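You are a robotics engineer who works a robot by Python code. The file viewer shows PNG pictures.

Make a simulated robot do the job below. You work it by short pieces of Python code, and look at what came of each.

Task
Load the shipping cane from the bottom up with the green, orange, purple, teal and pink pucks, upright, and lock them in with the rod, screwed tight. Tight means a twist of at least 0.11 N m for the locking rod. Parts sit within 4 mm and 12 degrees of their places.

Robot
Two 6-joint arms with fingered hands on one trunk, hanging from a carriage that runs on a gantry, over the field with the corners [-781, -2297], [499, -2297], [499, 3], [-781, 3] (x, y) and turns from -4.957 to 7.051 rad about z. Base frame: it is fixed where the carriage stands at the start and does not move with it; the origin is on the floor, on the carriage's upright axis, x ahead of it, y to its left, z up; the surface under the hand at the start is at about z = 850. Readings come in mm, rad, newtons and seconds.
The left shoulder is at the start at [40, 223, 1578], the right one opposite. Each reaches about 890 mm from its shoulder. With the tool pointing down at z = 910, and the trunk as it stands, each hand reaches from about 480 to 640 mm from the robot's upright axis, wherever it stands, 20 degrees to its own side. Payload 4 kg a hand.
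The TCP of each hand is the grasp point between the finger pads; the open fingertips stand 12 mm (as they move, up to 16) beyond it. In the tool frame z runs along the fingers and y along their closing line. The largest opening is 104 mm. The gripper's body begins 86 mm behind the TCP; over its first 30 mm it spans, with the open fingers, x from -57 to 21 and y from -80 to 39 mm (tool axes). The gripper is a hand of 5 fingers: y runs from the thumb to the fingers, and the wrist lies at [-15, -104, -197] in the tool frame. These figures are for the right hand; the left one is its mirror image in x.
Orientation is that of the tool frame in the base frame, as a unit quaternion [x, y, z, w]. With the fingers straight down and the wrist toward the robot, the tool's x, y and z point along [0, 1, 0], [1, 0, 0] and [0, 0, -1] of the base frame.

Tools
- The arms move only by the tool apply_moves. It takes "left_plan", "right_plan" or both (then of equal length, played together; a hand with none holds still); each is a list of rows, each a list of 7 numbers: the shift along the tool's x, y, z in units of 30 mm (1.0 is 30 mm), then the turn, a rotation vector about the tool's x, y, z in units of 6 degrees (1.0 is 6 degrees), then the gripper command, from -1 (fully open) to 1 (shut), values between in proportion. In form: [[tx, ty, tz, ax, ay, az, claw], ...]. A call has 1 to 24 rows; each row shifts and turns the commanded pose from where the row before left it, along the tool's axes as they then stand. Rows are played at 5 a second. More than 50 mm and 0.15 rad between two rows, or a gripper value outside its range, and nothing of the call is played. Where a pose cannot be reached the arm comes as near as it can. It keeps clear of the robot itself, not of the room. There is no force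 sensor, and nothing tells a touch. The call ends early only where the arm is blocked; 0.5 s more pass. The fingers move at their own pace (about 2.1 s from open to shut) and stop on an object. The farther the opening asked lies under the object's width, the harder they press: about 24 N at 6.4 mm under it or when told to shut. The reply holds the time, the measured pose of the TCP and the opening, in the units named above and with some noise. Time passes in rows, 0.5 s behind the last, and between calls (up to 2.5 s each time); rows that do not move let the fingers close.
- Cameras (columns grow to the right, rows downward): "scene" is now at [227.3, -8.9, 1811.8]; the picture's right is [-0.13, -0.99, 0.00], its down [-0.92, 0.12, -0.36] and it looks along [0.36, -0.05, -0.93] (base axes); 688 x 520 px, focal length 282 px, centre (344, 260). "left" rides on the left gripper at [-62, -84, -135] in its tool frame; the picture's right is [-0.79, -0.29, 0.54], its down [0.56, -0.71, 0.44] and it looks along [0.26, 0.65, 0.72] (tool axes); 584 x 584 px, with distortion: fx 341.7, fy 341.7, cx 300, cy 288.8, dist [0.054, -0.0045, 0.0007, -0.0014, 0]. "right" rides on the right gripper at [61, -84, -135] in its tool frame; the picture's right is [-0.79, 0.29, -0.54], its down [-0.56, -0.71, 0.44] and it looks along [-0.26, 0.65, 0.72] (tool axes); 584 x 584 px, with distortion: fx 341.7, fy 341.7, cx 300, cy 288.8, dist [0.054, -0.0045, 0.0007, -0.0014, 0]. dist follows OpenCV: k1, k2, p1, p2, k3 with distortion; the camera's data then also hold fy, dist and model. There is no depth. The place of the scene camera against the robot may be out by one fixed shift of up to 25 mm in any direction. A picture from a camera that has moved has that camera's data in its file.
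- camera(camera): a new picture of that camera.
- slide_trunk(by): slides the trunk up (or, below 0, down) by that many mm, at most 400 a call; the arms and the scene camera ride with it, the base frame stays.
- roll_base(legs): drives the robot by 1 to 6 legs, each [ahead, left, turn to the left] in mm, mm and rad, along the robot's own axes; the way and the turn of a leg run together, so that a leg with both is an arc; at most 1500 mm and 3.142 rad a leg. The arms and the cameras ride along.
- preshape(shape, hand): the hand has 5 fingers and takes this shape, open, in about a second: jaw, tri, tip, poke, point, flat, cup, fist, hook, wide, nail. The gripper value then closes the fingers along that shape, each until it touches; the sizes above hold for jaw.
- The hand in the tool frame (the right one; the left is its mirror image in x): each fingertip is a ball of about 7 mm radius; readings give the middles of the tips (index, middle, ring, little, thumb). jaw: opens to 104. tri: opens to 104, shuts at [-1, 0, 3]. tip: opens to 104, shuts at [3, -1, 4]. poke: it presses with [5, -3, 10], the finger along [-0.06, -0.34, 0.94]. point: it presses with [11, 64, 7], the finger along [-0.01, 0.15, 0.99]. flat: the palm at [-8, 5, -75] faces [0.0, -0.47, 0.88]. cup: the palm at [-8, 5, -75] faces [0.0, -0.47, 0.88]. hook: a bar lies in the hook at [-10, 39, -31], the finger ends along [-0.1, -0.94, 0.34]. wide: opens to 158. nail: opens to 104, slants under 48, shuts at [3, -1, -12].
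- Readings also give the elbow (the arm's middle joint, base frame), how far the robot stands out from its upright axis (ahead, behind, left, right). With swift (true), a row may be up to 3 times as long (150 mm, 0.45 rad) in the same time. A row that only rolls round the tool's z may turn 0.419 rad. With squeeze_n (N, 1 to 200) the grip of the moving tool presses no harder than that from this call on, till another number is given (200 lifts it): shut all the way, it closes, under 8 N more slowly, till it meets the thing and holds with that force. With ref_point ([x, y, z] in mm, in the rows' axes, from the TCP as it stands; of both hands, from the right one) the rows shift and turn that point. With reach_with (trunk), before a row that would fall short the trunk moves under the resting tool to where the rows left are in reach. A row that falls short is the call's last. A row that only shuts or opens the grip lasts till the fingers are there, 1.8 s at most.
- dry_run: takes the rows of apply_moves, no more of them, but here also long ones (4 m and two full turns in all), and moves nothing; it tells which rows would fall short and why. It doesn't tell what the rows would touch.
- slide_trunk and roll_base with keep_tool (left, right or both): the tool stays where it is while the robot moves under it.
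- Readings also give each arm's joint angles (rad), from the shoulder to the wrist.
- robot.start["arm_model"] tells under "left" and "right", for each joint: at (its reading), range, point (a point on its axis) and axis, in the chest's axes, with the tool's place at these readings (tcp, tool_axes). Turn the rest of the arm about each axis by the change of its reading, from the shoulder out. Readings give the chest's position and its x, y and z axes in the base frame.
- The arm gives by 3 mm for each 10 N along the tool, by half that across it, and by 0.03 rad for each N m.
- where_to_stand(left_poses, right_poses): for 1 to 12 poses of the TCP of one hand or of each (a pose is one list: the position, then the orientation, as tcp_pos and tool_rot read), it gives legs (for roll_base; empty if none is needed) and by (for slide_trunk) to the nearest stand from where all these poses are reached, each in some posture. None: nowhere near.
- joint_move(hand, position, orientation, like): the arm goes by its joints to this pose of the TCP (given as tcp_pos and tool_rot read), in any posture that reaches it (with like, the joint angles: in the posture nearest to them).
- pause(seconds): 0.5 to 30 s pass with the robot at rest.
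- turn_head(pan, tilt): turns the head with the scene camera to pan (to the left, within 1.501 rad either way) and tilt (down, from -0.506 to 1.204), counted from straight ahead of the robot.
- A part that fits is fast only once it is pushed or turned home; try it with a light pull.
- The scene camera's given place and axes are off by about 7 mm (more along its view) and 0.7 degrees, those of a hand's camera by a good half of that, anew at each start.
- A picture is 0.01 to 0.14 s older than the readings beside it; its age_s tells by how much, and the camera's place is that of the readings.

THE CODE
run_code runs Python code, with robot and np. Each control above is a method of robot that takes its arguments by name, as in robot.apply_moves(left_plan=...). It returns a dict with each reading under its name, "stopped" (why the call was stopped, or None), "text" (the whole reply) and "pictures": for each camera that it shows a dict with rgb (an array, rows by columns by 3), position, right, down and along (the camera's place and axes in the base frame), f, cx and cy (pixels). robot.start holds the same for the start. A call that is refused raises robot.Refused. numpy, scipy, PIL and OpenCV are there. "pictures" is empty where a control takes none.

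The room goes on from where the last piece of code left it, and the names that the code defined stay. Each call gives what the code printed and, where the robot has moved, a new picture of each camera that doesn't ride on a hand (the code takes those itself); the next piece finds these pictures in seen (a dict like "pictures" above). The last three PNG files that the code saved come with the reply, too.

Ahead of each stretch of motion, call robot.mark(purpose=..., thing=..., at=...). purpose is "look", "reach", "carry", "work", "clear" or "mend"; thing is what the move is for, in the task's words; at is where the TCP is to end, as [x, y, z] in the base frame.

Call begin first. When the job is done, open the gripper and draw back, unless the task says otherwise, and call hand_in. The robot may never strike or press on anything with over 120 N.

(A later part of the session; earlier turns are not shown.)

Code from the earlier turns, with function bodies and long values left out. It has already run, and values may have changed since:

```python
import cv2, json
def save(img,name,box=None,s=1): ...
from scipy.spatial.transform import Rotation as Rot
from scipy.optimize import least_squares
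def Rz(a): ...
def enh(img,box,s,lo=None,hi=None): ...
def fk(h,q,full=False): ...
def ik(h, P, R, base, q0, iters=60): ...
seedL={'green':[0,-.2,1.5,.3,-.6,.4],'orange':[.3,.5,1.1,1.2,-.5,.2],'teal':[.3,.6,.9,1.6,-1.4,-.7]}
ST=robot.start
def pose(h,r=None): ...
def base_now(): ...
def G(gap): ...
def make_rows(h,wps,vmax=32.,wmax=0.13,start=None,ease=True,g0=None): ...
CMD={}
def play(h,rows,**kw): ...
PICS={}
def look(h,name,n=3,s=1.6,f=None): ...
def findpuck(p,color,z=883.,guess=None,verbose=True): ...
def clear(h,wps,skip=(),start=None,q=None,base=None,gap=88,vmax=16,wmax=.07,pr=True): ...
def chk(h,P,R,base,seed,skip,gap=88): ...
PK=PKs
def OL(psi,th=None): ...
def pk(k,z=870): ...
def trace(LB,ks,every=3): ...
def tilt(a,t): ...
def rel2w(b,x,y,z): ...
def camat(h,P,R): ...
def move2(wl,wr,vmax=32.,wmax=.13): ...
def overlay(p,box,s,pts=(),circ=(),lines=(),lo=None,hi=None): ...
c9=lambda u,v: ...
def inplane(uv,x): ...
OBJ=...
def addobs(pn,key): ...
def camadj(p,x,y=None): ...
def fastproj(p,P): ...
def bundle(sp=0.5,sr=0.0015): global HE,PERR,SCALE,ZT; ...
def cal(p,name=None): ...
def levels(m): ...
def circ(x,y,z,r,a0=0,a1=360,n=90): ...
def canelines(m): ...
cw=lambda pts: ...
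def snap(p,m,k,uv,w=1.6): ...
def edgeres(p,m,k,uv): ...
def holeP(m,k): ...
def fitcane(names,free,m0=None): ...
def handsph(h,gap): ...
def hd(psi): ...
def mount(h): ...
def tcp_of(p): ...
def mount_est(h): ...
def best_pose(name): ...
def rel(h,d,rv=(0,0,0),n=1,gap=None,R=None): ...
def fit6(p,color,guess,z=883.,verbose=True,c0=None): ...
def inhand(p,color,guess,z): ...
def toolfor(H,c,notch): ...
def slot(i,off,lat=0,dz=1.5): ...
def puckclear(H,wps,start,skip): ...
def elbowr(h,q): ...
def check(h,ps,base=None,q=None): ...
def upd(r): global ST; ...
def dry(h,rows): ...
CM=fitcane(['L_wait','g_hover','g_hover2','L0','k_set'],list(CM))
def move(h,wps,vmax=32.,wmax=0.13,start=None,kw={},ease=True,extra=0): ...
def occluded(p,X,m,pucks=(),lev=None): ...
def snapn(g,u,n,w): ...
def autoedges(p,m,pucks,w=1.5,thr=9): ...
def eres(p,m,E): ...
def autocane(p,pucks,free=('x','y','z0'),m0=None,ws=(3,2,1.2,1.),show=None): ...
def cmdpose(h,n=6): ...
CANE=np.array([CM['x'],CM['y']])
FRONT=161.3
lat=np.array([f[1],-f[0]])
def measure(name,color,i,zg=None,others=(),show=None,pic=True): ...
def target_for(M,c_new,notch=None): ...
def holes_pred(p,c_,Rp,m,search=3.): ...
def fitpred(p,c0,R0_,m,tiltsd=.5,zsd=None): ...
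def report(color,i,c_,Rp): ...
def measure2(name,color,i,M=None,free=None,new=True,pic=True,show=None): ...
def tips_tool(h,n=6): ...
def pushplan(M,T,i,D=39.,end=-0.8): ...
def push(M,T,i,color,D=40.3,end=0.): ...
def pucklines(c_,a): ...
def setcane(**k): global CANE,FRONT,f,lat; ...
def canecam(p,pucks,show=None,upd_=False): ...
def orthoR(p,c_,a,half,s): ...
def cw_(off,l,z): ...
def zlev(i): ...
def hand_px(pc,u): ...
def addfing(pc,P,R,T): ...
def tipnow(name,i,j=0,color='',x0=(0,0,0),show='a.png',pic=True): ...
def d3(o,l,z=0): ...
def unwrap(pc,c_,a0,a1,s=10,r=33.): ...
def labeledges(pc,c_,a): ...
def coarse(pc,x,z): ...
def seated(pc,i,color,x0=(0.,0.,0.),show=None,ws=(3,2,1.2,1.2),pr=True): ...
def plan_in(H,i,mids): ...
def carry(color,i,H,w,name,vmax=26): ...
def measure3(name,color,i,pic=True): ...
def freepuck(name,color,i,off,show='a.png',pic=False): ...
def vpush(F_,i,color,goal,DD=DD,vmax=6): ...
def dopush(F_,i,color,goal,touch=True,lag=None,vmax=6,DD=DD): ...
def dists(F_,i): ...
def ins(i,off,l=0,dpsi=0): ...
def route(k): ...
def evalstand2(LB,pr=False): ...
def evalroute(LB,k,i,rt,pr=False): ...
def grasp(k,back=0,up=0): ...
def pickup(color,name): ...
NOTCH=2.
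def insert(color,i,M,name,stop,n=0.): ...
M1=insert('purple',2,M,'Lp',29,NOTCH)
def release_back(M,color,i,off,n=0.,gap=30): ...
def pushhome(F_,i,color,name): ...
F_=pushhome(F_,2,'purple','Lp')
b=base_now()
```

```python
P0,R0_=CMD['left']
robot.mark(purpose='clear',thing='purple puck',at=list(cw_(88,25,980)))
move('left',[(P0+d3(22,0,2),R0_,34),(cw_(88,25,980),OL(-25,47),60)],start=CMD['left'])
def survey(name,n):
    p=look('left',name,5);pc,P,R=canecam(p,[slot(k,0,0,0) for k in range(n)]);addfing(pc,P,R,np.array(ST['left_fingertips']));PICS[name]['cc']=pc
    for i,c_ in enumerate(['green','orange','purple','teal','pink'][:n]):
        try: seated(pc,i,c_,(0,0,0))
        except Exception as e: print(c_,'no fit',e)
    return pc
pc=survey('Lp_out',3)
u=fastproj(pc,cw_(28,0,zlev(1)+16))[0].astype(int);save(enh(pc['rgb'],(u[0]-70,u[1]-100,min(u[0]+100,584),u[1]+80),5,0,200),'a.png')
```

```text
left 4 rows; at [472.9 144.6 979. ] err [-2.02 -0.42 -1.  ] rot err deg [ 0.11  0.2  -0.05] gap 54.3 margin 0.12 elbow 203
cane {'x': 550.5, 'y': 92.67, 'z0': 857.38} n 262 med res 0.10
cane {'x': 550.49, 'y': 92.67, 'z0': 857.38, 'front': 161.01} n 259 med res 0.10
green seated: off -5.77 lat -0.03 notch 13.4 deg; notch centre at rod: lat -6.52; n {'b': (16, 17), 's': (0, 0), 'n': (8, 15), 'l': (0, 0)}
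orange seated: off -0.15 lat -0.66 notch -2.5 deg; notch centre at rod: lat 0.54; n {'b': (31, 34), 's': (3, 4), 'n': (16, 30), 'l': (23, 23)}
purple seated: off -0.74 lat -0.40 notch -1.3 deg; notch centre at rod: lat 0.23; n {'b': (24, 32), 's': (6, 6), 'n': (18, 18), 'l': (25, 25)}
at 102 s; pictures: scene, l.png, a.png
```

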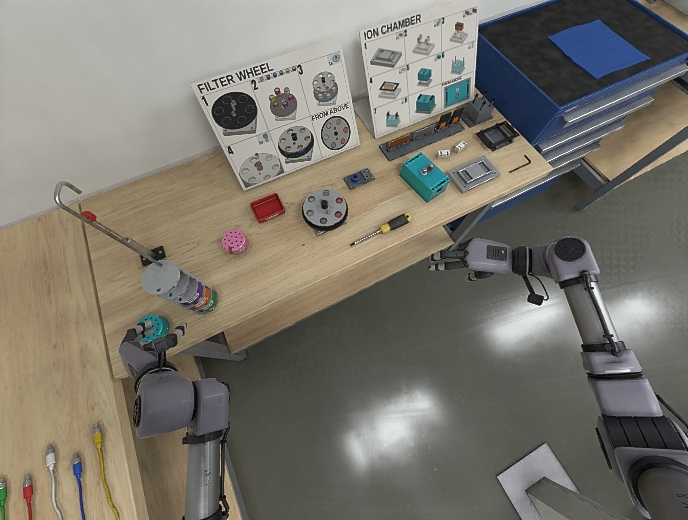

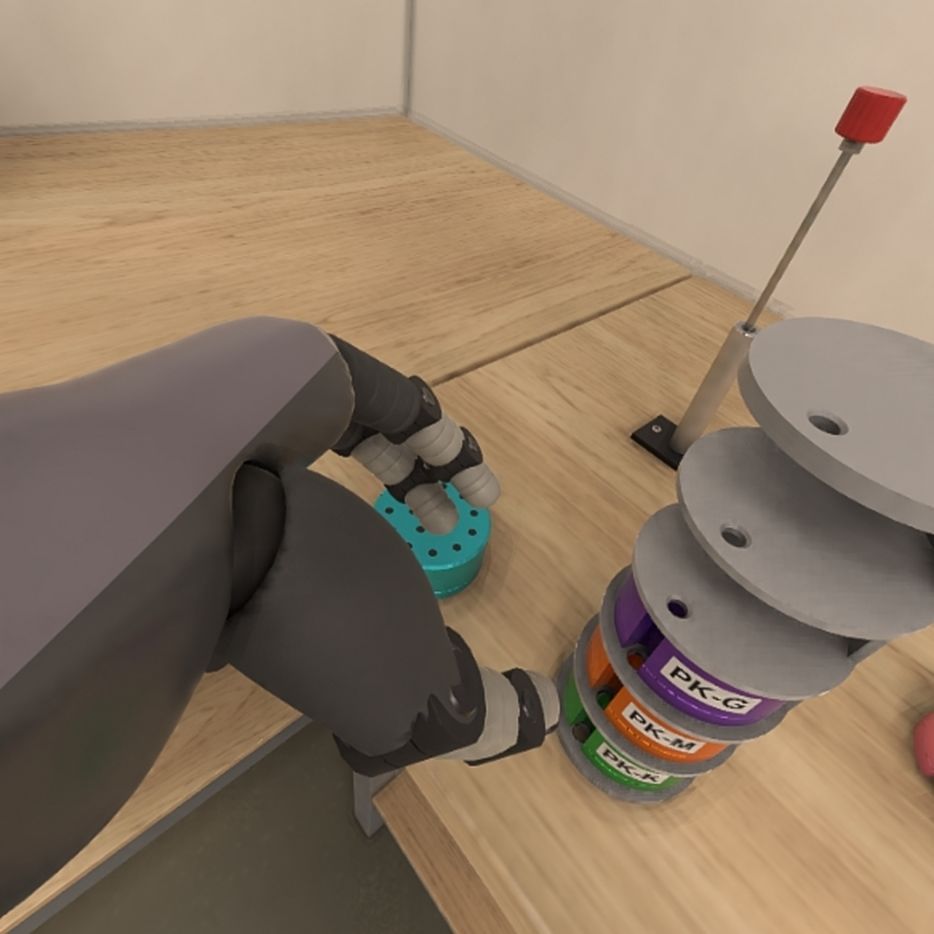

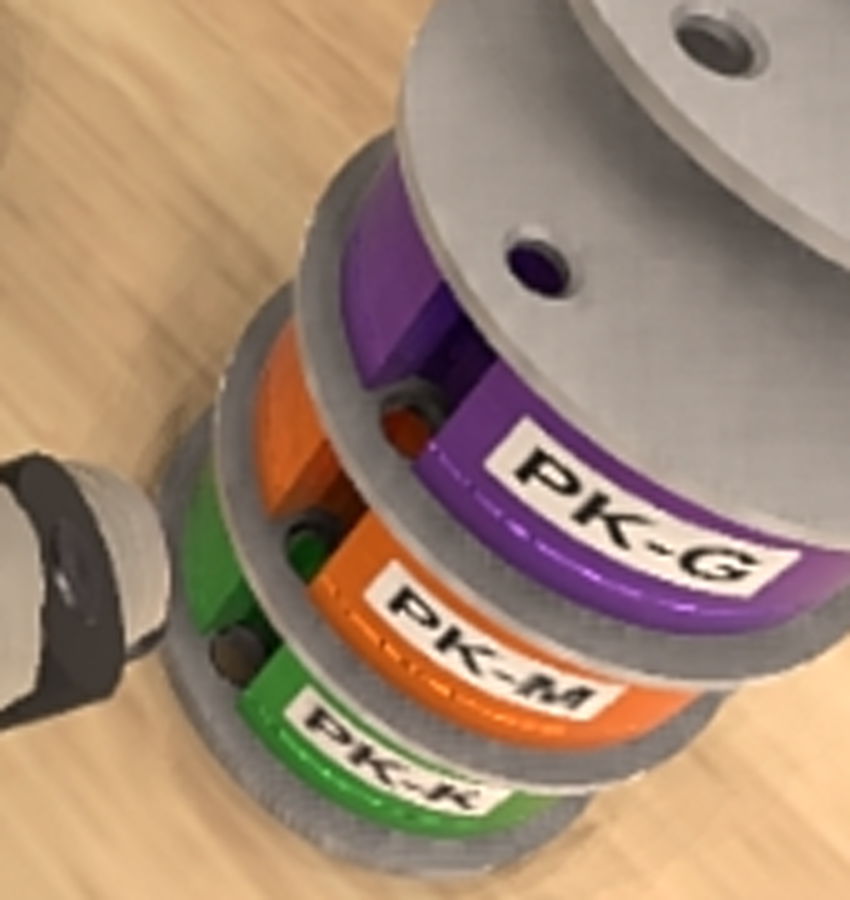

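```python
setcane(x=550.2,y=92.6,front=160.95)
robot.mark(purpose='reach',thing='teal puck',at=list(grasp('teal')[0]))
upd(robot.slide_trunk(by=-17));CMD['left']=(CMD['left'][0]+[0,0,-17],CMD['left'][1]);c_=cmdpose('left')[0];print(c_-CMD['left'][0],base_now());CMD['left']=(c_,CMD['left'][1])
w=[((485,172,955),OL(-34,60),70),((535,218,940),OL(-62,65),84),((552,247,922),OL(-100,57),88),(*grasp('teal',15,30),88)]
q,e,res,bad,mm=clear('left',w+[grasp('teal')],start=CMD['left'],gap=60)
assert res['cane'][0]>15
move('left',w,start=CMD['left'],wmax=.12)
p=look('left','Lt_hover',3);r=findpuck(cal(p),'teal',z=ZT,guess=52);print(OBJ['teal'],tcp_of(p)[0])
```

```text
[-0.4   0.67 -0.08] (-13.1, -67.2, np.float64(-0.3476518242135117), 1389.0)
n 32 bad 0 margin 0.24 q [ 0.38  0.73  0.67  1.7  -1.48 -0.83] {'table': (4.8, 31, 10), 'teal': (5.4, 31, 34)}
left 18 rows; at [540.4 241.2 900.5] err [-1.54 -1.79 -0.2 ] rot err deg [-0.08  0.09  0.15] gap 89.0 margin 0.25 elbow 256
teal n 13 fixed z [530.47 229.28 883.8   51.99] rms 0.06 free z [530.45 229.41 883.99  51.99] rms 0.05
[np.float64(531.1921491979241), np.float64(229.17672807006198), np.float64(52.12746103431752)] [541.3  241.31 900.19]
at 107 s; pictures: scene, l.png
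```

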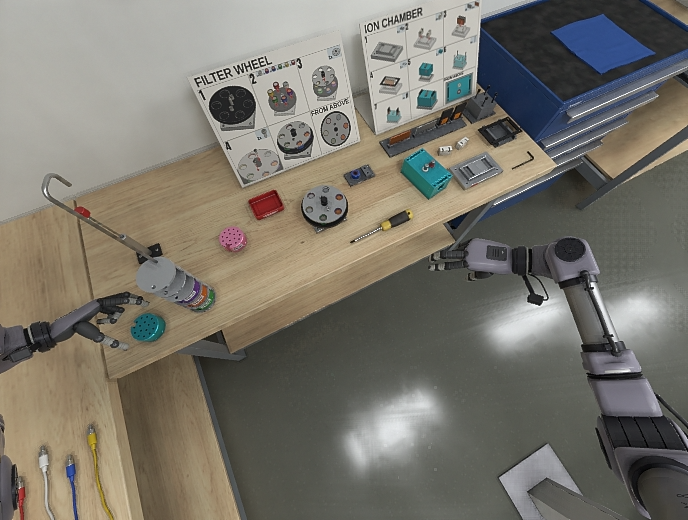

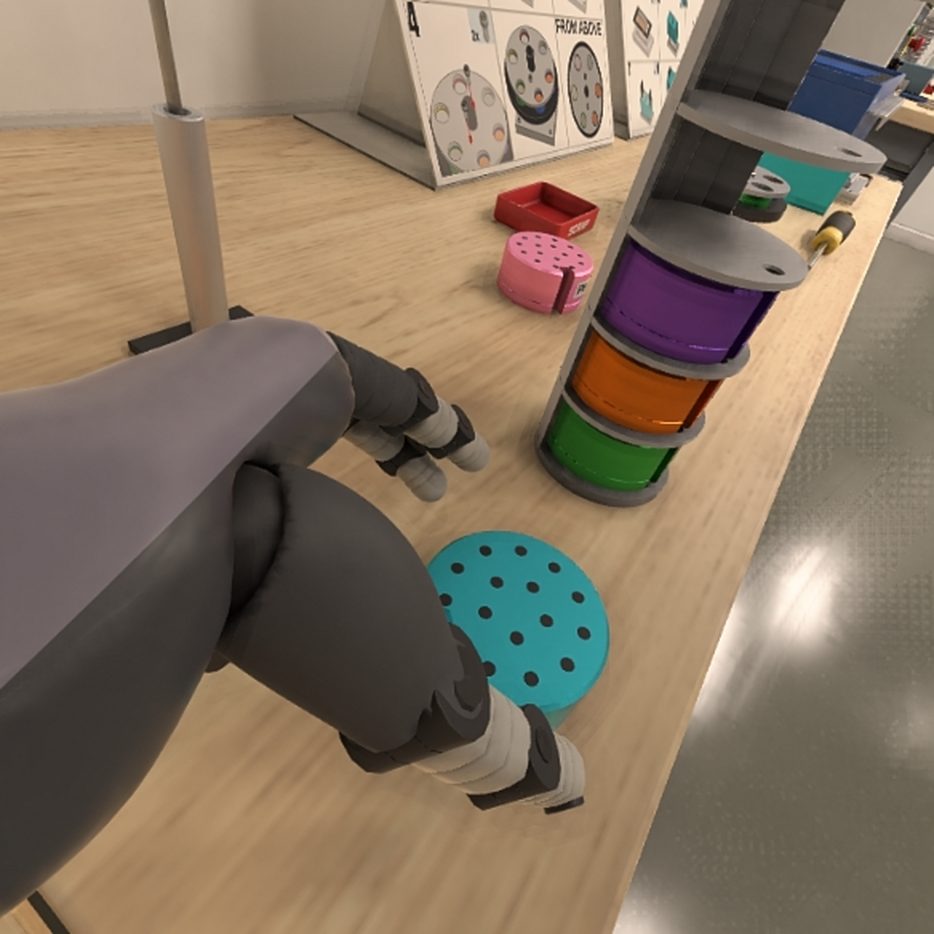

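```python
H=pickup('teal','Lt_hover')
CMD['left']=(cmdpose('left')[0],CMD['left'][1]);print(CMD['left'][0])
w=[((540,240,900),OL(-122,45)),((550,245,925),OL(-98,55)),((530,222,950),OL(-62,62)),((480,192,985),OL(-36,55)),((452,180,997),OL(-24,46))]
q,e,*_=clear('left',w,skip=['teal'],start=CMD['left'],gap=56);puckclear(H,w,CMD['left'],['teal'])
rows,ps=make_rows('left',w,28,.12,CMD['left']);print(len(rows),check('left',ps),dry('left',rows)[:200])
LB=(-32,-85,-.44,1389)
Pq,Rq=fk('left',q);print(Rz(LB[2])@Pq+[LB[0],LB[1],LB[3]],cw_(80,0,0))
print(evalroute(LB,'pink',4,route('pink')),[ik('left',*ins(i,o_,0,4),LB,[-.3,-.1,1.9,-1,-.9,2.2])[2] for i in (3,4) for o_ in (80,26)])
```

```text
teal n 13 top [530.41 229.6  884.29] tilt xy [ 0.05 -0.14] notch 52.03 rms 0.04
lag now [-0.25 -1.89 -1.  ]
left 4 rows; at [530.5 230.9 869.7] err [-1.97 -1.41 -1.5 ] rot err deg [0.05 0.16 0.3 ] gap 72.2 margin 0.52 elbow 481
left gap 55.3 [[-8.8, 37.1, 3.5], [9.4, 38.4, 4.5], [27.9, -6.7, -63.3], [41.8, -9.0, -67.5], [-0.1, -36.4, 3.3]]
teal n 14 top [531.74 232.3  884.48] tilt xy [ 0.14 -0.16] notch 51.72 rms 0.04
  in tool [-11.38   0.55  -9.28] tcp [531.85 233.44 869.83]
[531.63 232.36 870.38]
n 30 bad 0 margin 0.29 q [-0.55  0.16  2.23 -0.64 -1.07  2.04] {'table': (13.2, 0, 10)}
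puck clearance {'table': 8.6}
18 ([], np.float64(0.29), np.float64(0.42), array([-0.55,  0.16,  2.23, -0.64, -1.07,  2.04]), 301) every row is in reach
left fingertips at the last pose, as now bent (base frame): [[476.0, 210.0, 1001.0], [464.0, 216.0, 987.0], [392.0, 200.0, 1025.0], [378.0, 203.0, 1017.0], [440.0, 145.0, 995.0]]
[454.   118.15 997.  ] [474.58 118.71   0.  ]
(0.11, 0.16, 0.23) [np.float64(0.2188926187594588), np.float64(0.23568901533268455), np.float64(0.2129233065770919), np.float64(0.23443083410283513)]
at 110 s; pictures: scene
```

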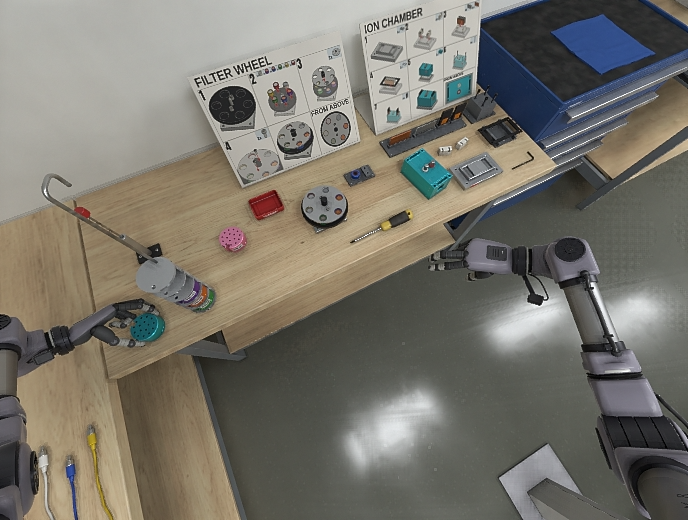

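```python
def drive(LB,**kw):
    b=base_now();d=Rz(-b[2])[:2,:2]@(np.array(LB[:2])-b[:2]);th=LB[2]-b[2]
    V=np.eye(2) if abs(th)<1e-6 else np.array([[np.sin(th),-(1-np.cos(th))],[1-np.cos(th),np.sin(th)]])/th
    upd(robot.roll_base(legs=[[float(x) for x in [*np.linalg.solve(V,d),th]]],**kw));b2=base_now();print('base',np.array(b2))
    for h in CMD:
        if kw.get('keep_tool') not in (h,'both'):
            D=Rz(b2[2]-b[2]);CMD[h]=(D@(CMD[h][0]-[b[0],b[1],0])+[b2[0],b2[1],0],D@CMD[h][1])
robot.mark(purpose='carry',thing='teal puck',at=list(toolfor(H,slot(3,26),FRONT)[0]))
move('left',w,start=CMD['left'],vmax=28,wmax=.12);PK['teal']=None
drive(LB)
c_=cmdpose('left')[0];print(c_-CMD['left'][0],pose('left')[0],np.degrees(Rot.from_matrix(pose('left')[1]@CMD['left'][1].T).as_rotvec()));CMD['left']=(c_,CMD['left'][1])
move('left',[toolfor(H,slot(3,81,0,2.),FRONT)],start=CMD['left'],vmax=14,wmax=.1)
M=measure3('Lt_pre','teal',3)
```

```text
left 18 rows; at [452.  180.5 997.2] err [0.  0.5 0.2] rot err deg [-0.15  0.34 -0.11] gap 55.2 margin 0.29 elbow 301
base [ -30.7   -84.5    -0.44 1389.4 ]
[-0.26 -0.81 -0.01] [454.7 119.8 996.6] [-0.22  0.37 -0.12]
left 3 rows; at [472.1 119.4 995.7] err [-0.47  0.66  1.62] rot err deg [-0.22  0.13 -0.25] gap 54.9 margin 0.25 elbow 255
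cane {'x': 549.92, 'y': 92.63, 'z0': 857.79} n 200 med res 0.10
cane {'x': 549.92, 'y': 92.62, 'z0': 857.79, 'front': 160.86} n 200 med res 0.10
teal n 13 top [ 471.65  119.4  1007.87] tilt xy [-1.44 -2.03] notch 160.45 rms 0.06
teal: off 83.0 lat -0.3 dz 1.14 | far edge up 1.37, left edge up -0.40 mm | notch -0.5
  tcp [471.72 118.66 993.93] minus cmd [-0.84 -0.09 -0.15] in tool [-10.     0.55  -9.72]
at 117 s; pictures: scene, l.png
```

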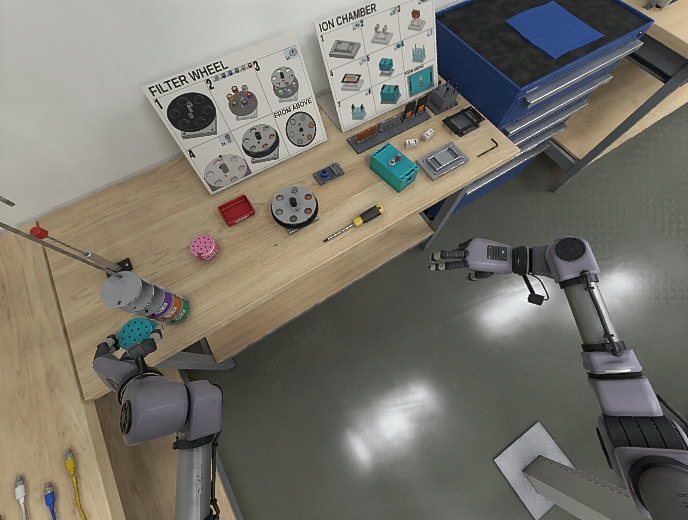

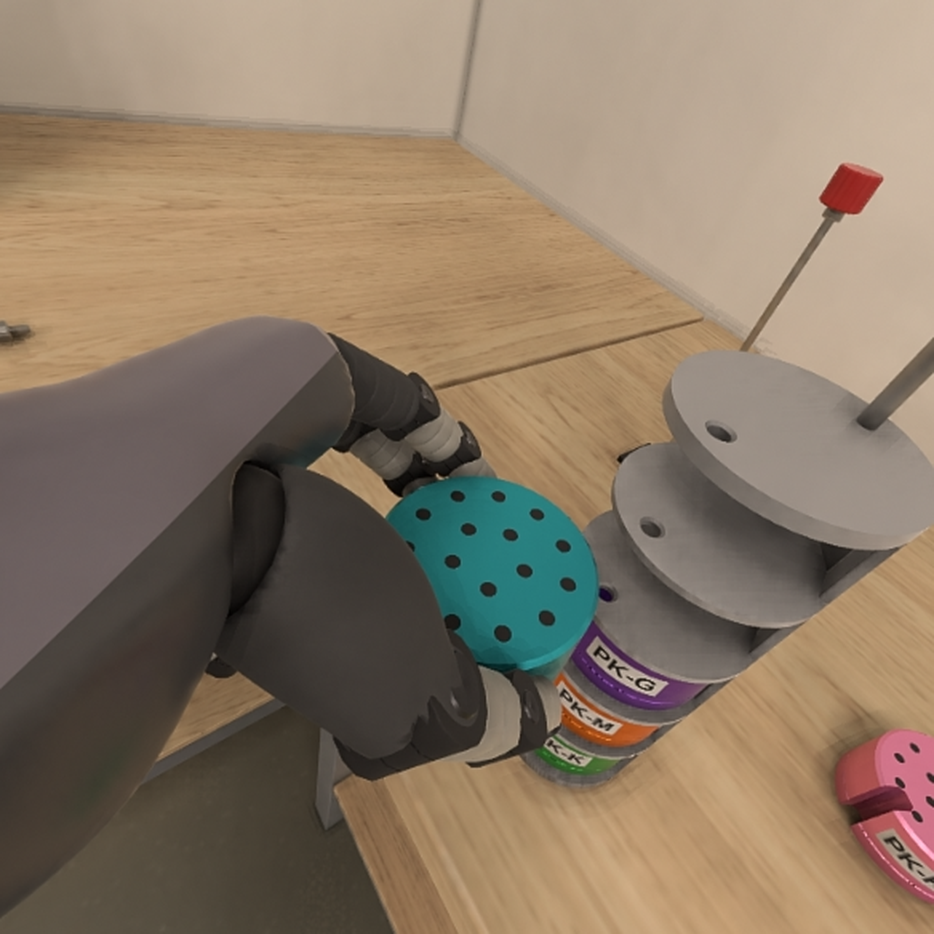

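```python
M1=insert('teal',3,M,'Lt',28.5,0.)
```

```text
left 3 rows; at [486.3 113.8 995.1] err [-0.05 -0.69  0.67] rot err deg [-0.21  0.34 -0.01] gap 54.9 margin 0.24 elbow 246
cane {'x': 550.77, 'y': 93.98, 'z0': 858.28} n 169 med res 0.10
cane {'x': 550.78, 'y': 93.97, 'z0': 858.27, 'front': 160.8} n 168 med res 0.10
teal n 13 top [ 486.89  114.79 1008.37] tilt xy [-0.14  0.08] notch 161.04 rms 0.09
teal: off 67.1 lat 0.3 dz 1.64 | far edge up -0.02, left edge up -0.09 mm | notch 0.1
  tcp [486.47 114.4  994.37] minus cmd [ 0.12 -0.08 -0.06] in tool [-10.02   0.51  -9.78]
left 6 rows; at [522.5 101.3 992.7] err [-0.34 -0.62 -1.09] rot err deg [-0.35  0.42  0.08] gap 54.9 margin 0.24 elbow 244
cane {'x': 550.26, 'y': 94.25, 'z0': 856.96} n 112 med res 0.10
cane {'x': 550.28, 'y': 94.24, 'z0': 856.93, 'front': 160.66} n 113 med res 0.10
  holes [1, 8, 11] rms 0.07
teal: off 28.7 lat -0.4 dz -0.45 | far edge up -0.07, left edge up -0.00 mm | notch 0.2
  tcp [522.23 101.08 992.67] minus cmd [-0.61 -0.84 -1.12] in tool [-9.88  0.77 -9.37]
at 119 s; pictures: scene, l.png
```

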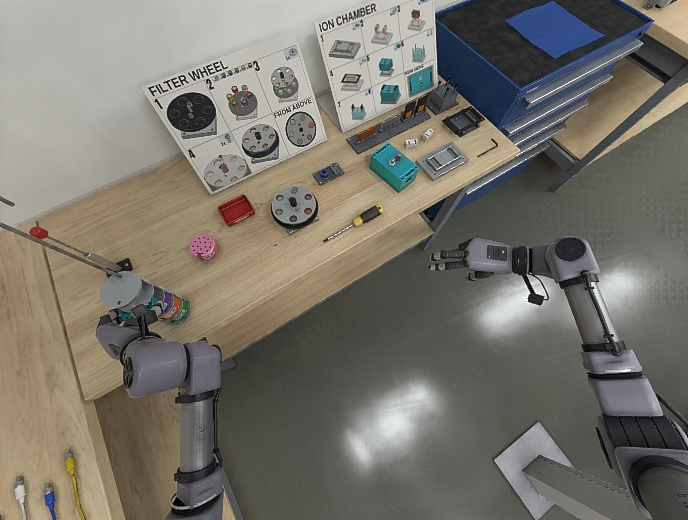

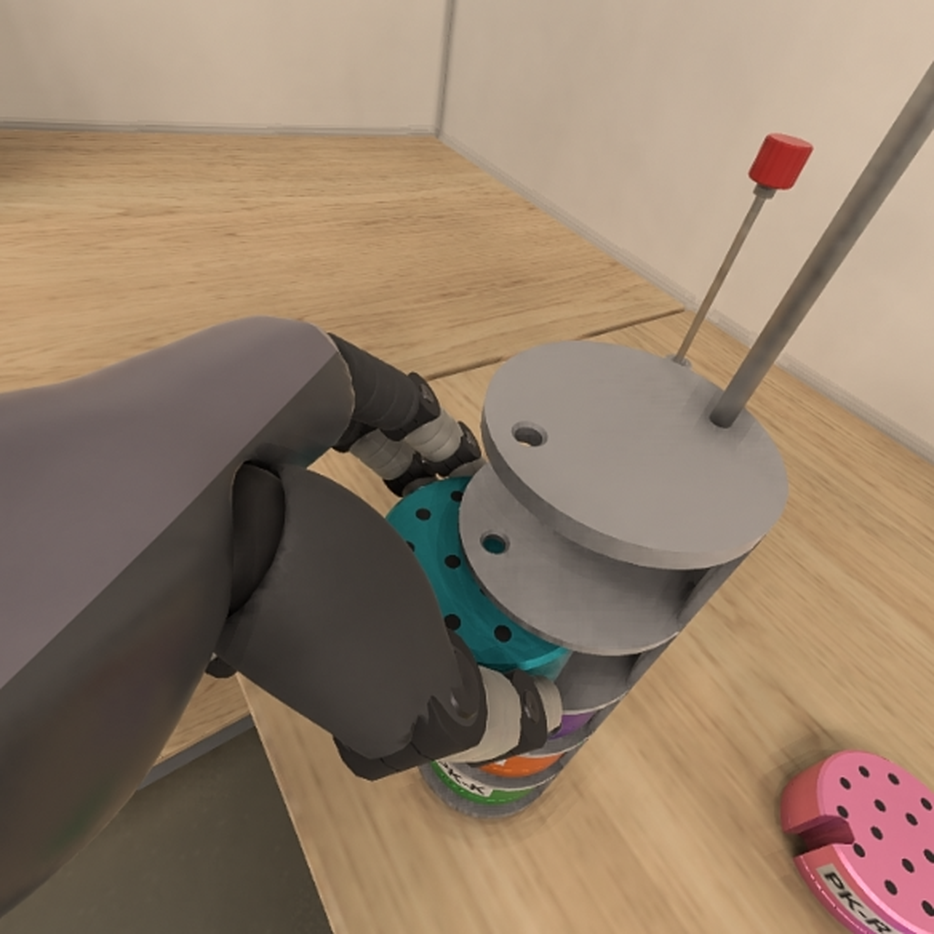

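```python
release_back(M1,'teal',3,27.5,0.)
F_=freepuck('Lt_back','teal',3,27.5)
```

```text
6 30.8 [[-7.5, 21.2, 2.9], [10.3, 21.1, 3.1], [25.4, -7.3, -55.4], [42.4, -10.5, -61.8], [0.2, -22.5, 2.2]]
cane {'x': 550.02, 'y': 93.73, 'z0': 857.17} n 143 med res 0.10
cane {'x': 550.0, 'y': 93.72, 'z0': 857.18, 'front': 160.9} n 143 med res 0.10
tips off/lat/height [[60.2, 27.9, 21.8], [72.3, 28.1, 8.7], [67.2, -15.6, 17.0]] actual minus cmd [ 1.09  1.34 -0.14]
teal seated: off 27.82 lat 0.48 notch -0.8 deg; notch centre at rod: lat 0.88; n {'b': (16, 21), 's': (10, 10), 'n': (16, 23), 'l': (15, 15)}
  tip distances [42.45 42.54]
  holes [1, 9] rms 0.07
teal: off 27.2 lat 0.5 dz -0.04 | far edge up 0.00, left edge up -0.00 mm | notch -1.2
at 124 s; pictures: scene, a.png
```

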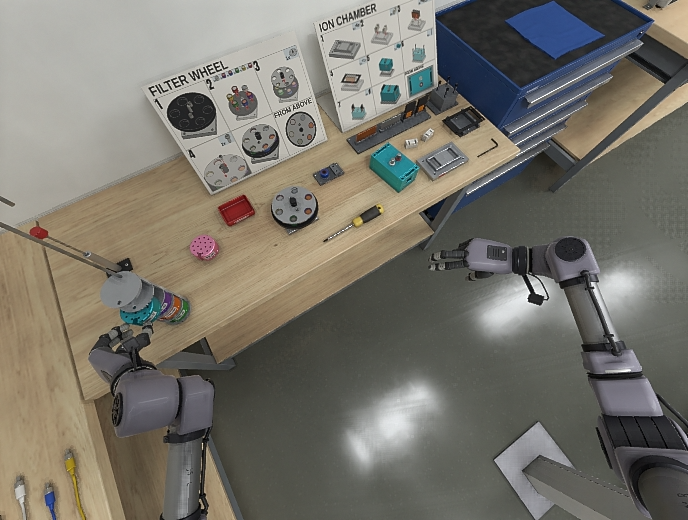

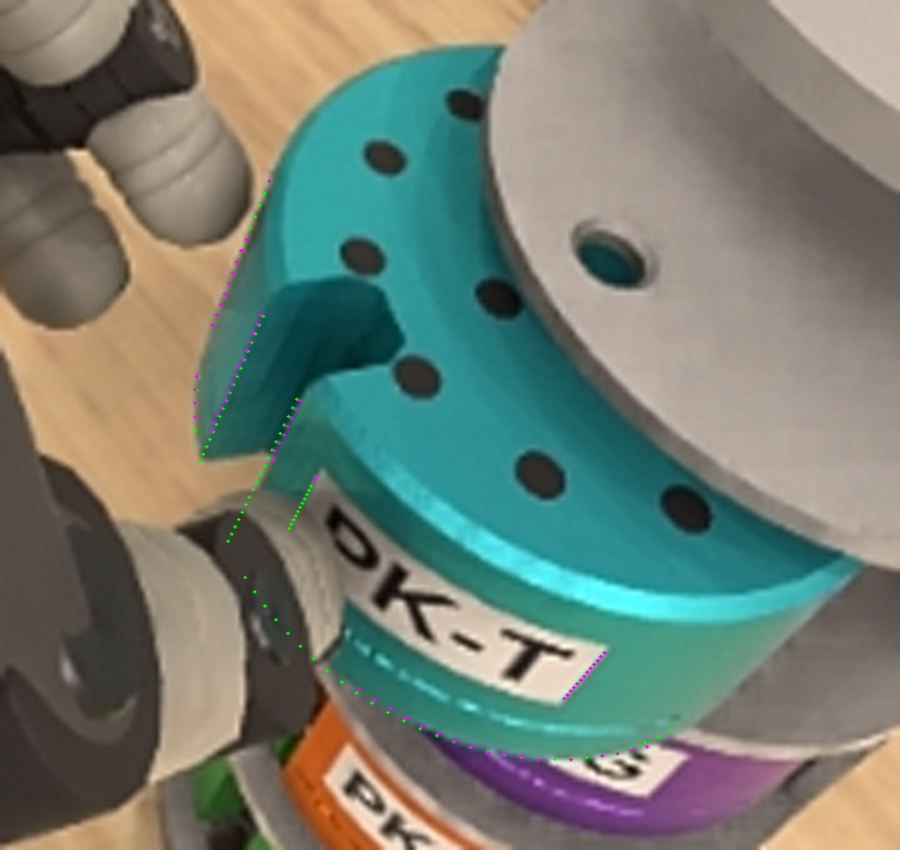

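```python
def seated(pc,i,color,x0=(0.,0.,0.),show=None,ws=(3,2,1.2,1.2),pr=True,wide=(4,3),prior=.05):
    g=cv2.GaussianBlur(pc['rgb'].astype(np.float32),(0,0),0.6);x=np.array(x0,float);z=zlev(i);o=pc['position'];nw=len(wide)
    a_=pc['rgb'].astype(np.float32);gs=cv2.GaussianBlur(255*a_/(a_.sum(2,keepdims=True)+10),(0,0),.8)
    def pts(x,spec):
        c_=cw_(x[0],x[1],z);out=[]
        for ty,a,h in spec:
            if ty=='b': out.append(c_+hd(a)*32.6+[0,0,0.4])
            elif ty=='s': out.append(c_+hd(a)*33+[0,0,h])
            elif ty=='l': out.append(c_+hd(FRONT+x[2]+a)*33+[0,0,h])
            else: out.append(c_+hd(FRONT+x[2])*32.7+hd(FRONT+x[2]+90)*4.55*a+[0,0,h])
        return np.array(out)
    for it,w in enumerate(tuple(wide)+tuple(ws)):
        if it==nw: x[2]=coarse(pc,x,z)
        c_=cw_(x[0],x[1],z);v=o-c_;av=np.degrees(np.arctan2(v[1],v[0]));da=np.degrees(np.arccos(33/np.hypot(v[0],v[1])))
        spec=[('b',a,0) for a in np.arange(av-65,av+65,3.) if abs((a-FRONT-x[2]+180)%360-180)>(14 if it>=nw else 20)]+[('s',av+s*da,h) for s in (-1,1) for h in np.arange(3,30,2.) if abs((av+s*da-FRONT+180)%360-180)<100]
        if it>=nw: spec+=[('n',s,h) for s in (-1,1) for h in np.arange(2,30,1.5)]+[('l',a,h) for a in (17.6,69.2) for h in np.arange(14.5,24.1,.8)]
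        X=pts(x,spec);X2=pts(x,[(t,a+1,h) if t=='b' else (t,a,h+.5) for t,a,h in spec])
        occ=np.zeros(len(X),bool)
        for k,zz in levels(CM).items():
            t=(zz-o[2])/(X[:,2]-o[2]);Q=o+(X-o)*t[:,None];occ|=(t>0)&(t<1)&(np.hypot(*(Q[:,:2]-CANE).T)<CM['R']+1.5)
        uv=fastproj(pc,X);T=fastproj(pc,X2)-uv;T/=np.linalg.norm(T,axis=1)[:,None];N=np.c_[-T[:,1],T[:,0]];E=[]
        for j in np.where(~occ)[0]:
            if uv[j].min()<10 or uv[j].max()>573 or hand_px(pc,uv[j]): continue
            e,d=snapn(gs if it<nw else g,uv[j],N[j],w if spec[j][0]!='l' else min(w,2.))
            if d>8: E.append((j,e))
        J=[j for j,e in E];Ee=np.array([e for j,e in E]);sp=[spec[j] for j in J];xx=x.copy()
        s=least_squares(lambda y:np.r_[((fastproj(pc,pts(y,sp))-Ee)*N[J]).sum(1),(y-xx)*[prior,prior,.05]],x,loss='cauchy',f_scale=.3*w);x=s.x
    nl=x[1]-28*np.sin(np.radians(x[2]))
    if pr: print('%s seated: off %.2f lat %.2f notch %.1f deg; notch centre at rod: lat %.2f; n'%(color,*x,nl),{t:(sum(1 for q,r in zip(sp,s.fun) if q[0]==t and abs(r)<.6),sum(1 for q in sp if q[0]==t)) for t in 'bsnl'})
    if show:
        u=fastproj(pc,cw_(15+x[0],0,z+16))[0].astype(int);box=(max(u[0]-80,0),max(u[1]-80,0),min(u[0]+100,584),min(u[1]+90,584))
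        im=overlay(pc,box,5,lines=[pts(x,[spec[j] for j in np.where(~occ)[0]])],lo=0,hi=200)
        for e in Ee: cv2.circle(im,tuple(((e-box[:2]+.5)*5*16-8).astype(int).tolist()),20,(255,0,255),-1,cv2.LINE_AA,4)
        save(im,show)
    return x,nl
def touching(name,color,i,off,show='a.png'):
    p=look('left',name,4,s=None);pc,P,R=canecam(p,[slot(i,off,0,0)]+[slot(k,0,0,0) for k in range(i)]);T=np.array(ST['left_fingertips']);addfing(pc,P,R,T);W=T@R.T+P;PICS[name]['cc']=pc
    x0=least_squares(lambda y:np.linalg.norm(W[[0,4],:2]-cw_(y[0],y[1],0)[:2],axis=1)-[40.6,41.2],[off,0]).x;print('from tips',x0,'actual minus cmd',P-CMD['left'][0])
    x,nl=seated(pc,i,color,(*x0,0),show=show,wide=(2.5,),ws=(2,1.5,1.2,1.2),prior=.5);F=(x,T,P,R);print('  tip distances',dists(F,i));return F
F_=((F_[0]+[27.2,.5,-1.2])/2,*F_[1:])
dopush(F_,3,'teal',(7,0.,0.),DD=np.array([40.8,41.3]))
F_=touching('Lt_p1','teal',3,7)
```

```text
to contact [-1.93 -0.64]
left 4 rows; at [507.9 112.9 994.3] err [-1.    1.09  1.85] rot err deg [-0.09  0.5  -0.01] gap 29.8 margin 0.29 elbow 261
cane {'x': 550.22, 'y': 92.56, 'z0': 858.22} n 134 med res 0.11
cane {'x': 550.23, 'y': 92.56, 'z0': 858.22, 'front': 160.85} n 134 med res 0.11
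from tips [7.18 0.69] actual minus cmd [-0.56  0.65 -0.02]
teal seated: off 7.66 lat 0.58 notch 2.8 deg; notch centre at rod: lat -0.78; n {'b': (17, 22), 's': (6, 6), 'n': (16, 20), 'l': (13, 13)}
  tip distances [40.3  40.73]
at 125 s; pictures: scene, a.png
```

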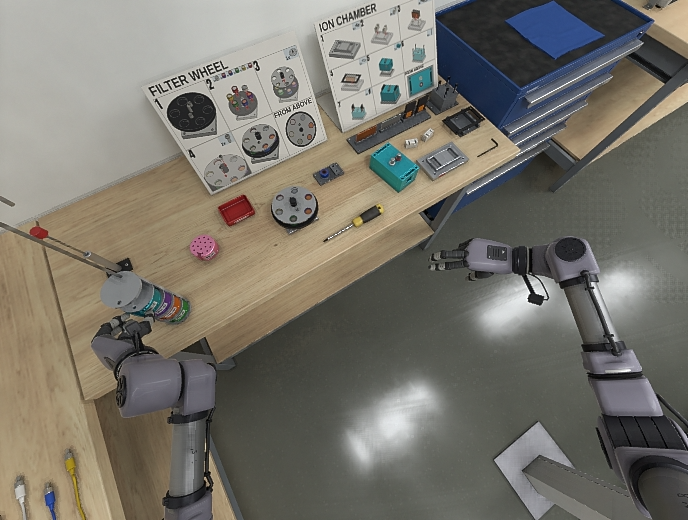

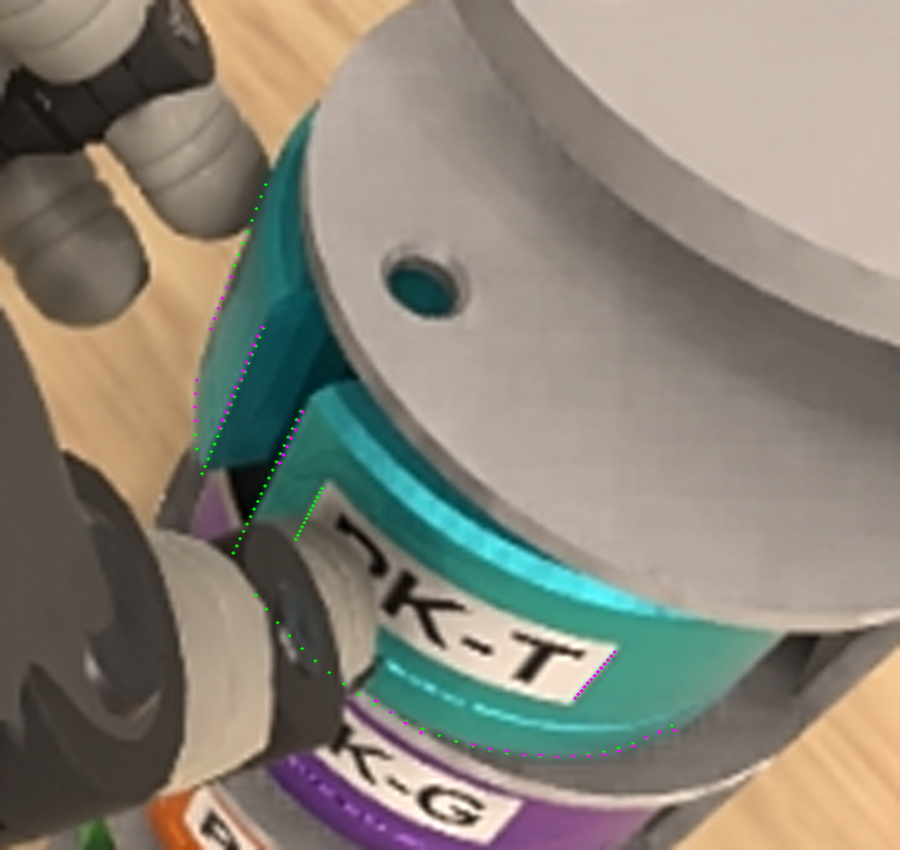

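```python
dopush(F_,3,'teal',(0.7,0.1,0.2),touch=False,DD=dists(F_,3),vmax=4)
F_=touching('Lt_p2','teal',3,0)
```

```text
to contact [0. 0.]
left 2 rows; at [516.  111.6 994.1] err [-0.44  0.57  1.48] rot err deg [-0.18  0.44 -0.11] gap 29.6 margin 0.31 elbow 267
cane {'x': 549.49, 'y': 93.16, 'z0': 858.57} n 138 med res 0.12
cane {'x': 549.5, 'y': 93.15, 'z0': 858.56, 'front': 160.76} n 139 med res 0.09
from tips [0.74 0.13] actual minus cmd [-1.41  0.36 -0.43]
teal seated: off 0.98 lat 0.53 notch 0.8 deg; notch centre at rod: lat 0.15; n {'b': (16, 22), 's': (5, 5), 'n': (16, 16), 'l': (14, 14)}
  tip distances [40.16 41.15]
at 126 s; pictures: scene, a.png
```

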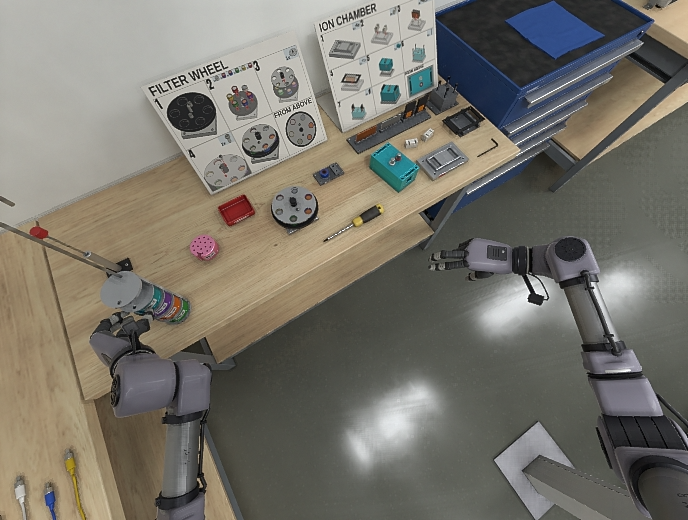

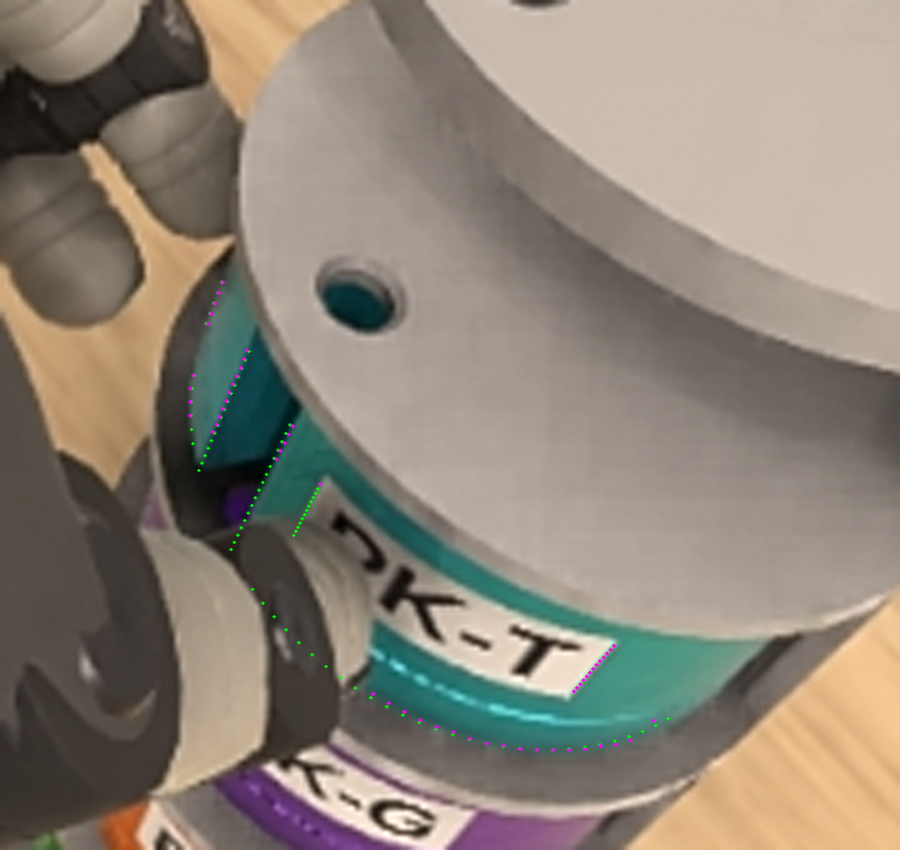

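```python
P0,R0_=CMD['left']
w=[(P0+d3(25,0,0),R0_,34),((458,75,965),OL(-34),60),((492,-18,930),OL(-50),80),((580,-42,915),OL(-44),88),(*grasp('pink',15,30),88)]
q,e,res,bad,mm=clear('left',w+[grasp('pink')],start=CMD['left'],gap=30)
q,e,res,bad,mm=clear('left',w[1:]+[grasp('pink')],start=w[0][:2],gap=34)
rows,ps=make_rows('left',w+[grasp('pink')],32,.13,CMD['left']);print(len(rows),check('left',ps),dry('left',rows)[:200])
```

```text
n 26 bad 0 margin 0.08 q [ 0.21  0.01  1.08 -0.96 -0.63  2.29] {'cane': (2.4, 0, 0), 'table': (4.8, 25, 10), 'pink': (5.4, 25, 34)}
n 25 bad 0 margin 0.08 q [ 0.21  0.01  1.08 -0.96 -0.63  2.29] {'cane': (3.8, 18, 58), 'table': (4.8, 24, 10), 'pink': (5.4, 24, 34)}
14 ([], np.float64(0.08), np.float64(0.15), array([ 0.21,  0.01,  1.08, -0.96, -0.63,  2.29]), 187) every row is in reach
left fingertips at the last pose, as now bent (base frame): [[687.0, -26.0, 872.0], [677.0, -19.0, 860.0], [616.0, -11.0, 889.0], [602.0, -4.0, 882.0], [656.0, -59.0, 868.0]]
at 126 s; pictures: scene
```

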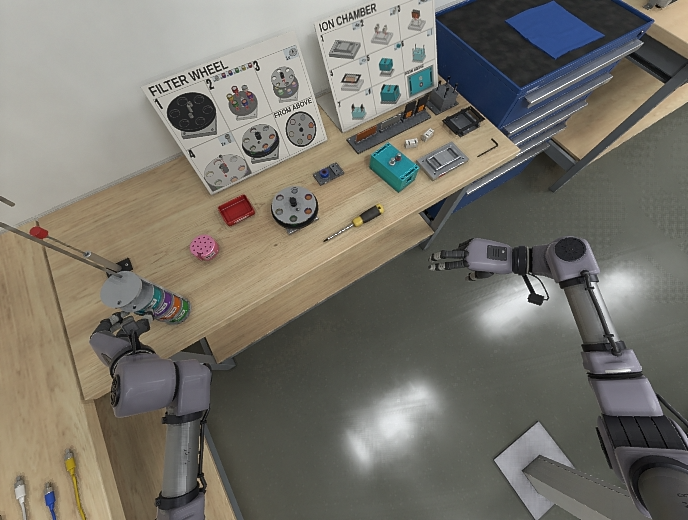

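```python
print(chk('left',*grasp('pink'),base_now(),[.2,0,1.1,-1,-.6,2.3],['pink']),chk('left',*grasp('pink',15,30),base_now(),[.2,0,1.1,-1,-.6,2.3],['pink']))
for mids in [[((455,70,960),OL(-34),60),((485,-35,925),OL(-52),80),((570,-70,915),OL(-46),88),((635,-52,908),OL(-37),88)],
             [((455,70,960),OL(-34),60),((485,-30,925),OL(-48),80),((570,-62,915),OL(-40),88),((635,-45,908),OL(-34),88)],
             [((455,70,960),OL(-34),60),((490,-45,925),OL(-55,48),80),((580,-78,915),OL(-46,48),88),((640,-55,908),OL(-37,45),88)]]:
    w=[(P0+d3(25,0,0),R0_,34)]+mids+[(*grasp('pink',8,30),88)]
    q,e,res,bad,mm=clear('left',w[1:]+[grasp('pink')],start=w[0][:2],gap=34)
```

```text
(np.True_, np.float64(0.2), array([ 0.21,  0.01,  1.08, -0.96, -0.63,  2.29]), {'cane': (27.8, 59), 'table': (4.8, 10)}) (np.True_, np.float64(0.19), array([ 0.15,  0.  ,  1.28, -0.83, -0.71,  2.13]), {'cane': (14.0, 58), 'table': (34.8, 10)})
n 27 bad 0 margin 0.02 q [ 0.21  0.01  1.08 -0.96 -0.63  2.29] {'cane': (16.2, 0, 0), 'table': (4.8, 26, 10), 'pink': (5.4, 26, 34)}
n 26 bad 0 margin 0.01 q [ 0.21  0.01  1.08 -0.96 -0.63  2.29] {'cane': (16.2, 0, 0), 'table': (4.8, 25, 10), 'pink': (5.4, 25, 34)}
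n 28 bad 0 margin 0.00 q [ 0.21  0.01  1.08 -0.96 -0.63  2.29] {'cane': (16.1, 0, 0), 'table': (4.8, 27, 10), 'pink': (5.4, 27, 34)}
at 126 s; pictures: none, as the robot has not moved
```

```python
mids=[((455,70,960),OL(-36),60),((485,-32,925),OL(-57),80),((570,-70,915),OL(-49),88),((637,-52,908),OL(-38),88)]
w=[(P0+d3(25,0,0),R0_,34)]+mids+[(*grasp('pink',6,30),88)]
q,e,res,bad,mm=clear('left',w[1:]+[grasp('pink')],start=w[0][:2],gap=34);assert res['cane'][0]>12 and bad==0
robot.mark(purpose='reach',thing='pink puck',at=list(grasp('pink')[0]))
move('left',w,start=CMD['left'],vmax=28)
p=look('left','Lk_hover',3);r=findpuck(cal(p),'pink',z=ZT,guess=144);print(OBJ['pink'],tcp_of(p)[0])
```

```text
n 27 bad 0 margin 0.06 q [ 0.21  0.01  1.08 -0.96 -0.63  2.29] {'cane': (16.1, 0, 0), 'table': (4.8, 26, 10), 'pink': (5.4, 26, 34)}
left 16 rows; at [663.6 -35.4 901.2] err [0.31 0.07 0.5 ] rot err deg [-0.34  0.22 -0.08] gap 88.2 margin 0.05 elbow 177
pink n 13 fixed z [670.79 -40.21 883.8  144.54] rms 0.05 free z [670.69 -40.23 883.96 144.54] rms 0.04
[np.float64(670.2080441388896), np.float64(-40.40604637167561), np.float64(144.50029551757558)] [662.52 -33.99 900.65]
at 129 s; pictures: scene, l.png
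```

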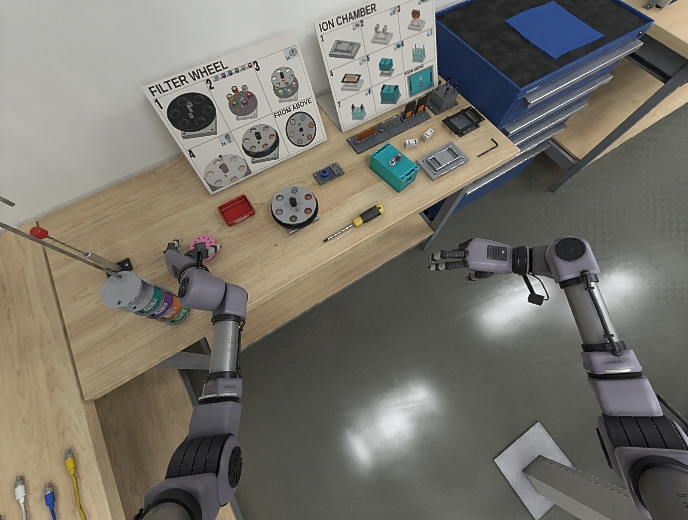

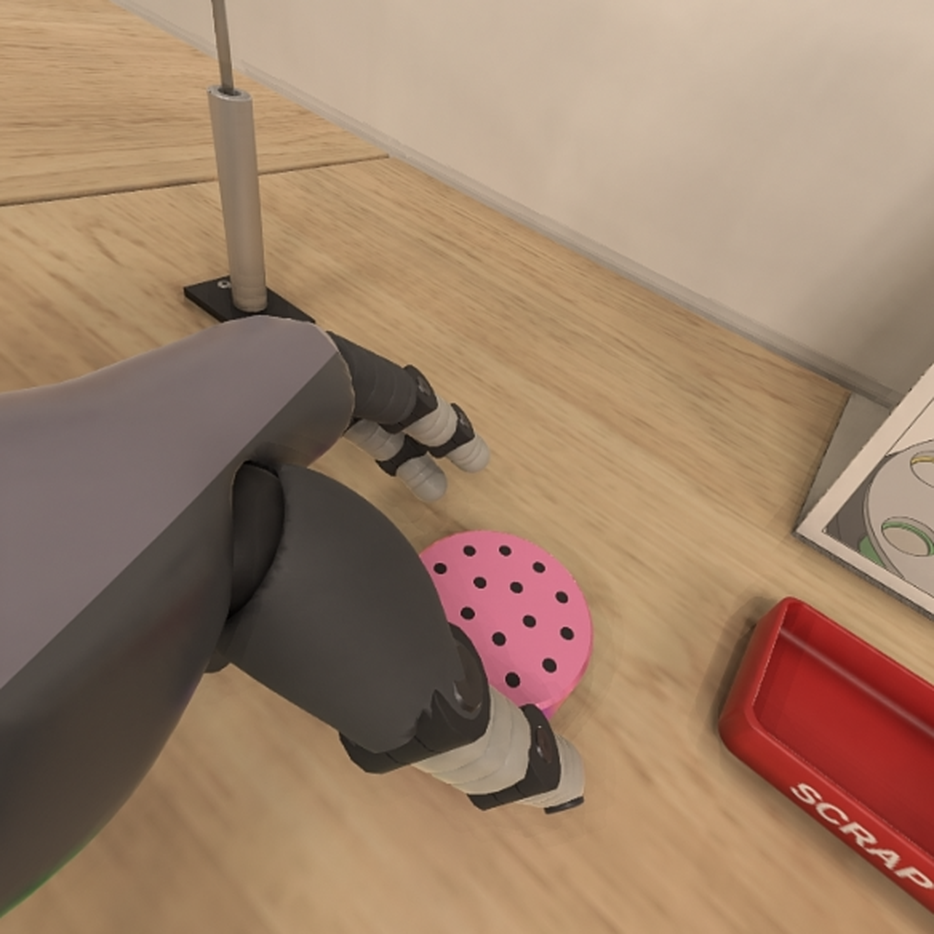

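```python
H=pickup('pink','Lk_hover')
CMD['left']=(cmdpose('left')[0],CMD['left'][1]);print(CMD['left'][0])
w=[((660,-46,890),OL(-36)),((630,-58,905),OL(-39)),((570,-70,918),OL(-49)),((485,-32,945),OL(-58)),((450,65,1005),OL(-38)),toolfor(H,slot(4,82,0,2.),FRONT)]
q,e,res,bad,mm=clear('left',w,skip=['pink'],start=CMD['left'],gap=56);puckclear(H,w,CMD['left'],['pink'])
rows,ps=make_rows('left',w,26,.13,CMD['left']);print(len(rows),check('left',ps),dry('left',rows)[:200])
```

```text
pink n 13 top [670.44 -40.29 884.35] tilt xy [-0.07  0.07] notch 144.51 rms 0.03
lag now [-0.88  1.43 -0.59]
left 3 rows; at [667.7 -39.1 869.7] err [-1.03  0.51 -1.17] rot err deg [-0.32  0.22  0.15] gap 75.0 margin 0.19 elbow 259
left gap 55.0 [[-9.5, 37.9, 4.6], [10.0, 38.0, 4.4], [25.6, -6.7, -61.9], [42.1, -9.8, -66.8], [-0.6, -36.9, 3.0]]
pink n 15 top [671.68 -40.25 884.2 ] tilt xy [0.15 0.09] notch 145.35 rms 0.05
  in tool [-13.01   0.21  -6.75] tcp [668.27 -38.2  870.09]
[667.35 -39.53 870.06]
n 27 bad 0 margin 0.05 q [-0.43  0.08  2.26 -0.73 -1.23  2.04] {'cane': (24.6, 21, 0), 'table': (12.4, 0, 10)}
puck clearance {'cane': 10.5, 'table': 7.4}
17 ([], np.float64(0.05), np.float64(0.14), array([-0.43,  0.08,  2.26, -0.73, -1.23,  2.04]), 176) every row is in reach
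left fingertips at the last pose, as now bent (base frame): [[492.0, 154.0, 1038.0], [480.0, 158.0, 1024.0], [409.0, 136.0, 1058.0], [394.0, 138.0, 1050.0], [460.0, 85.0, 1033.0]
at 132 s; pictures: scene
```

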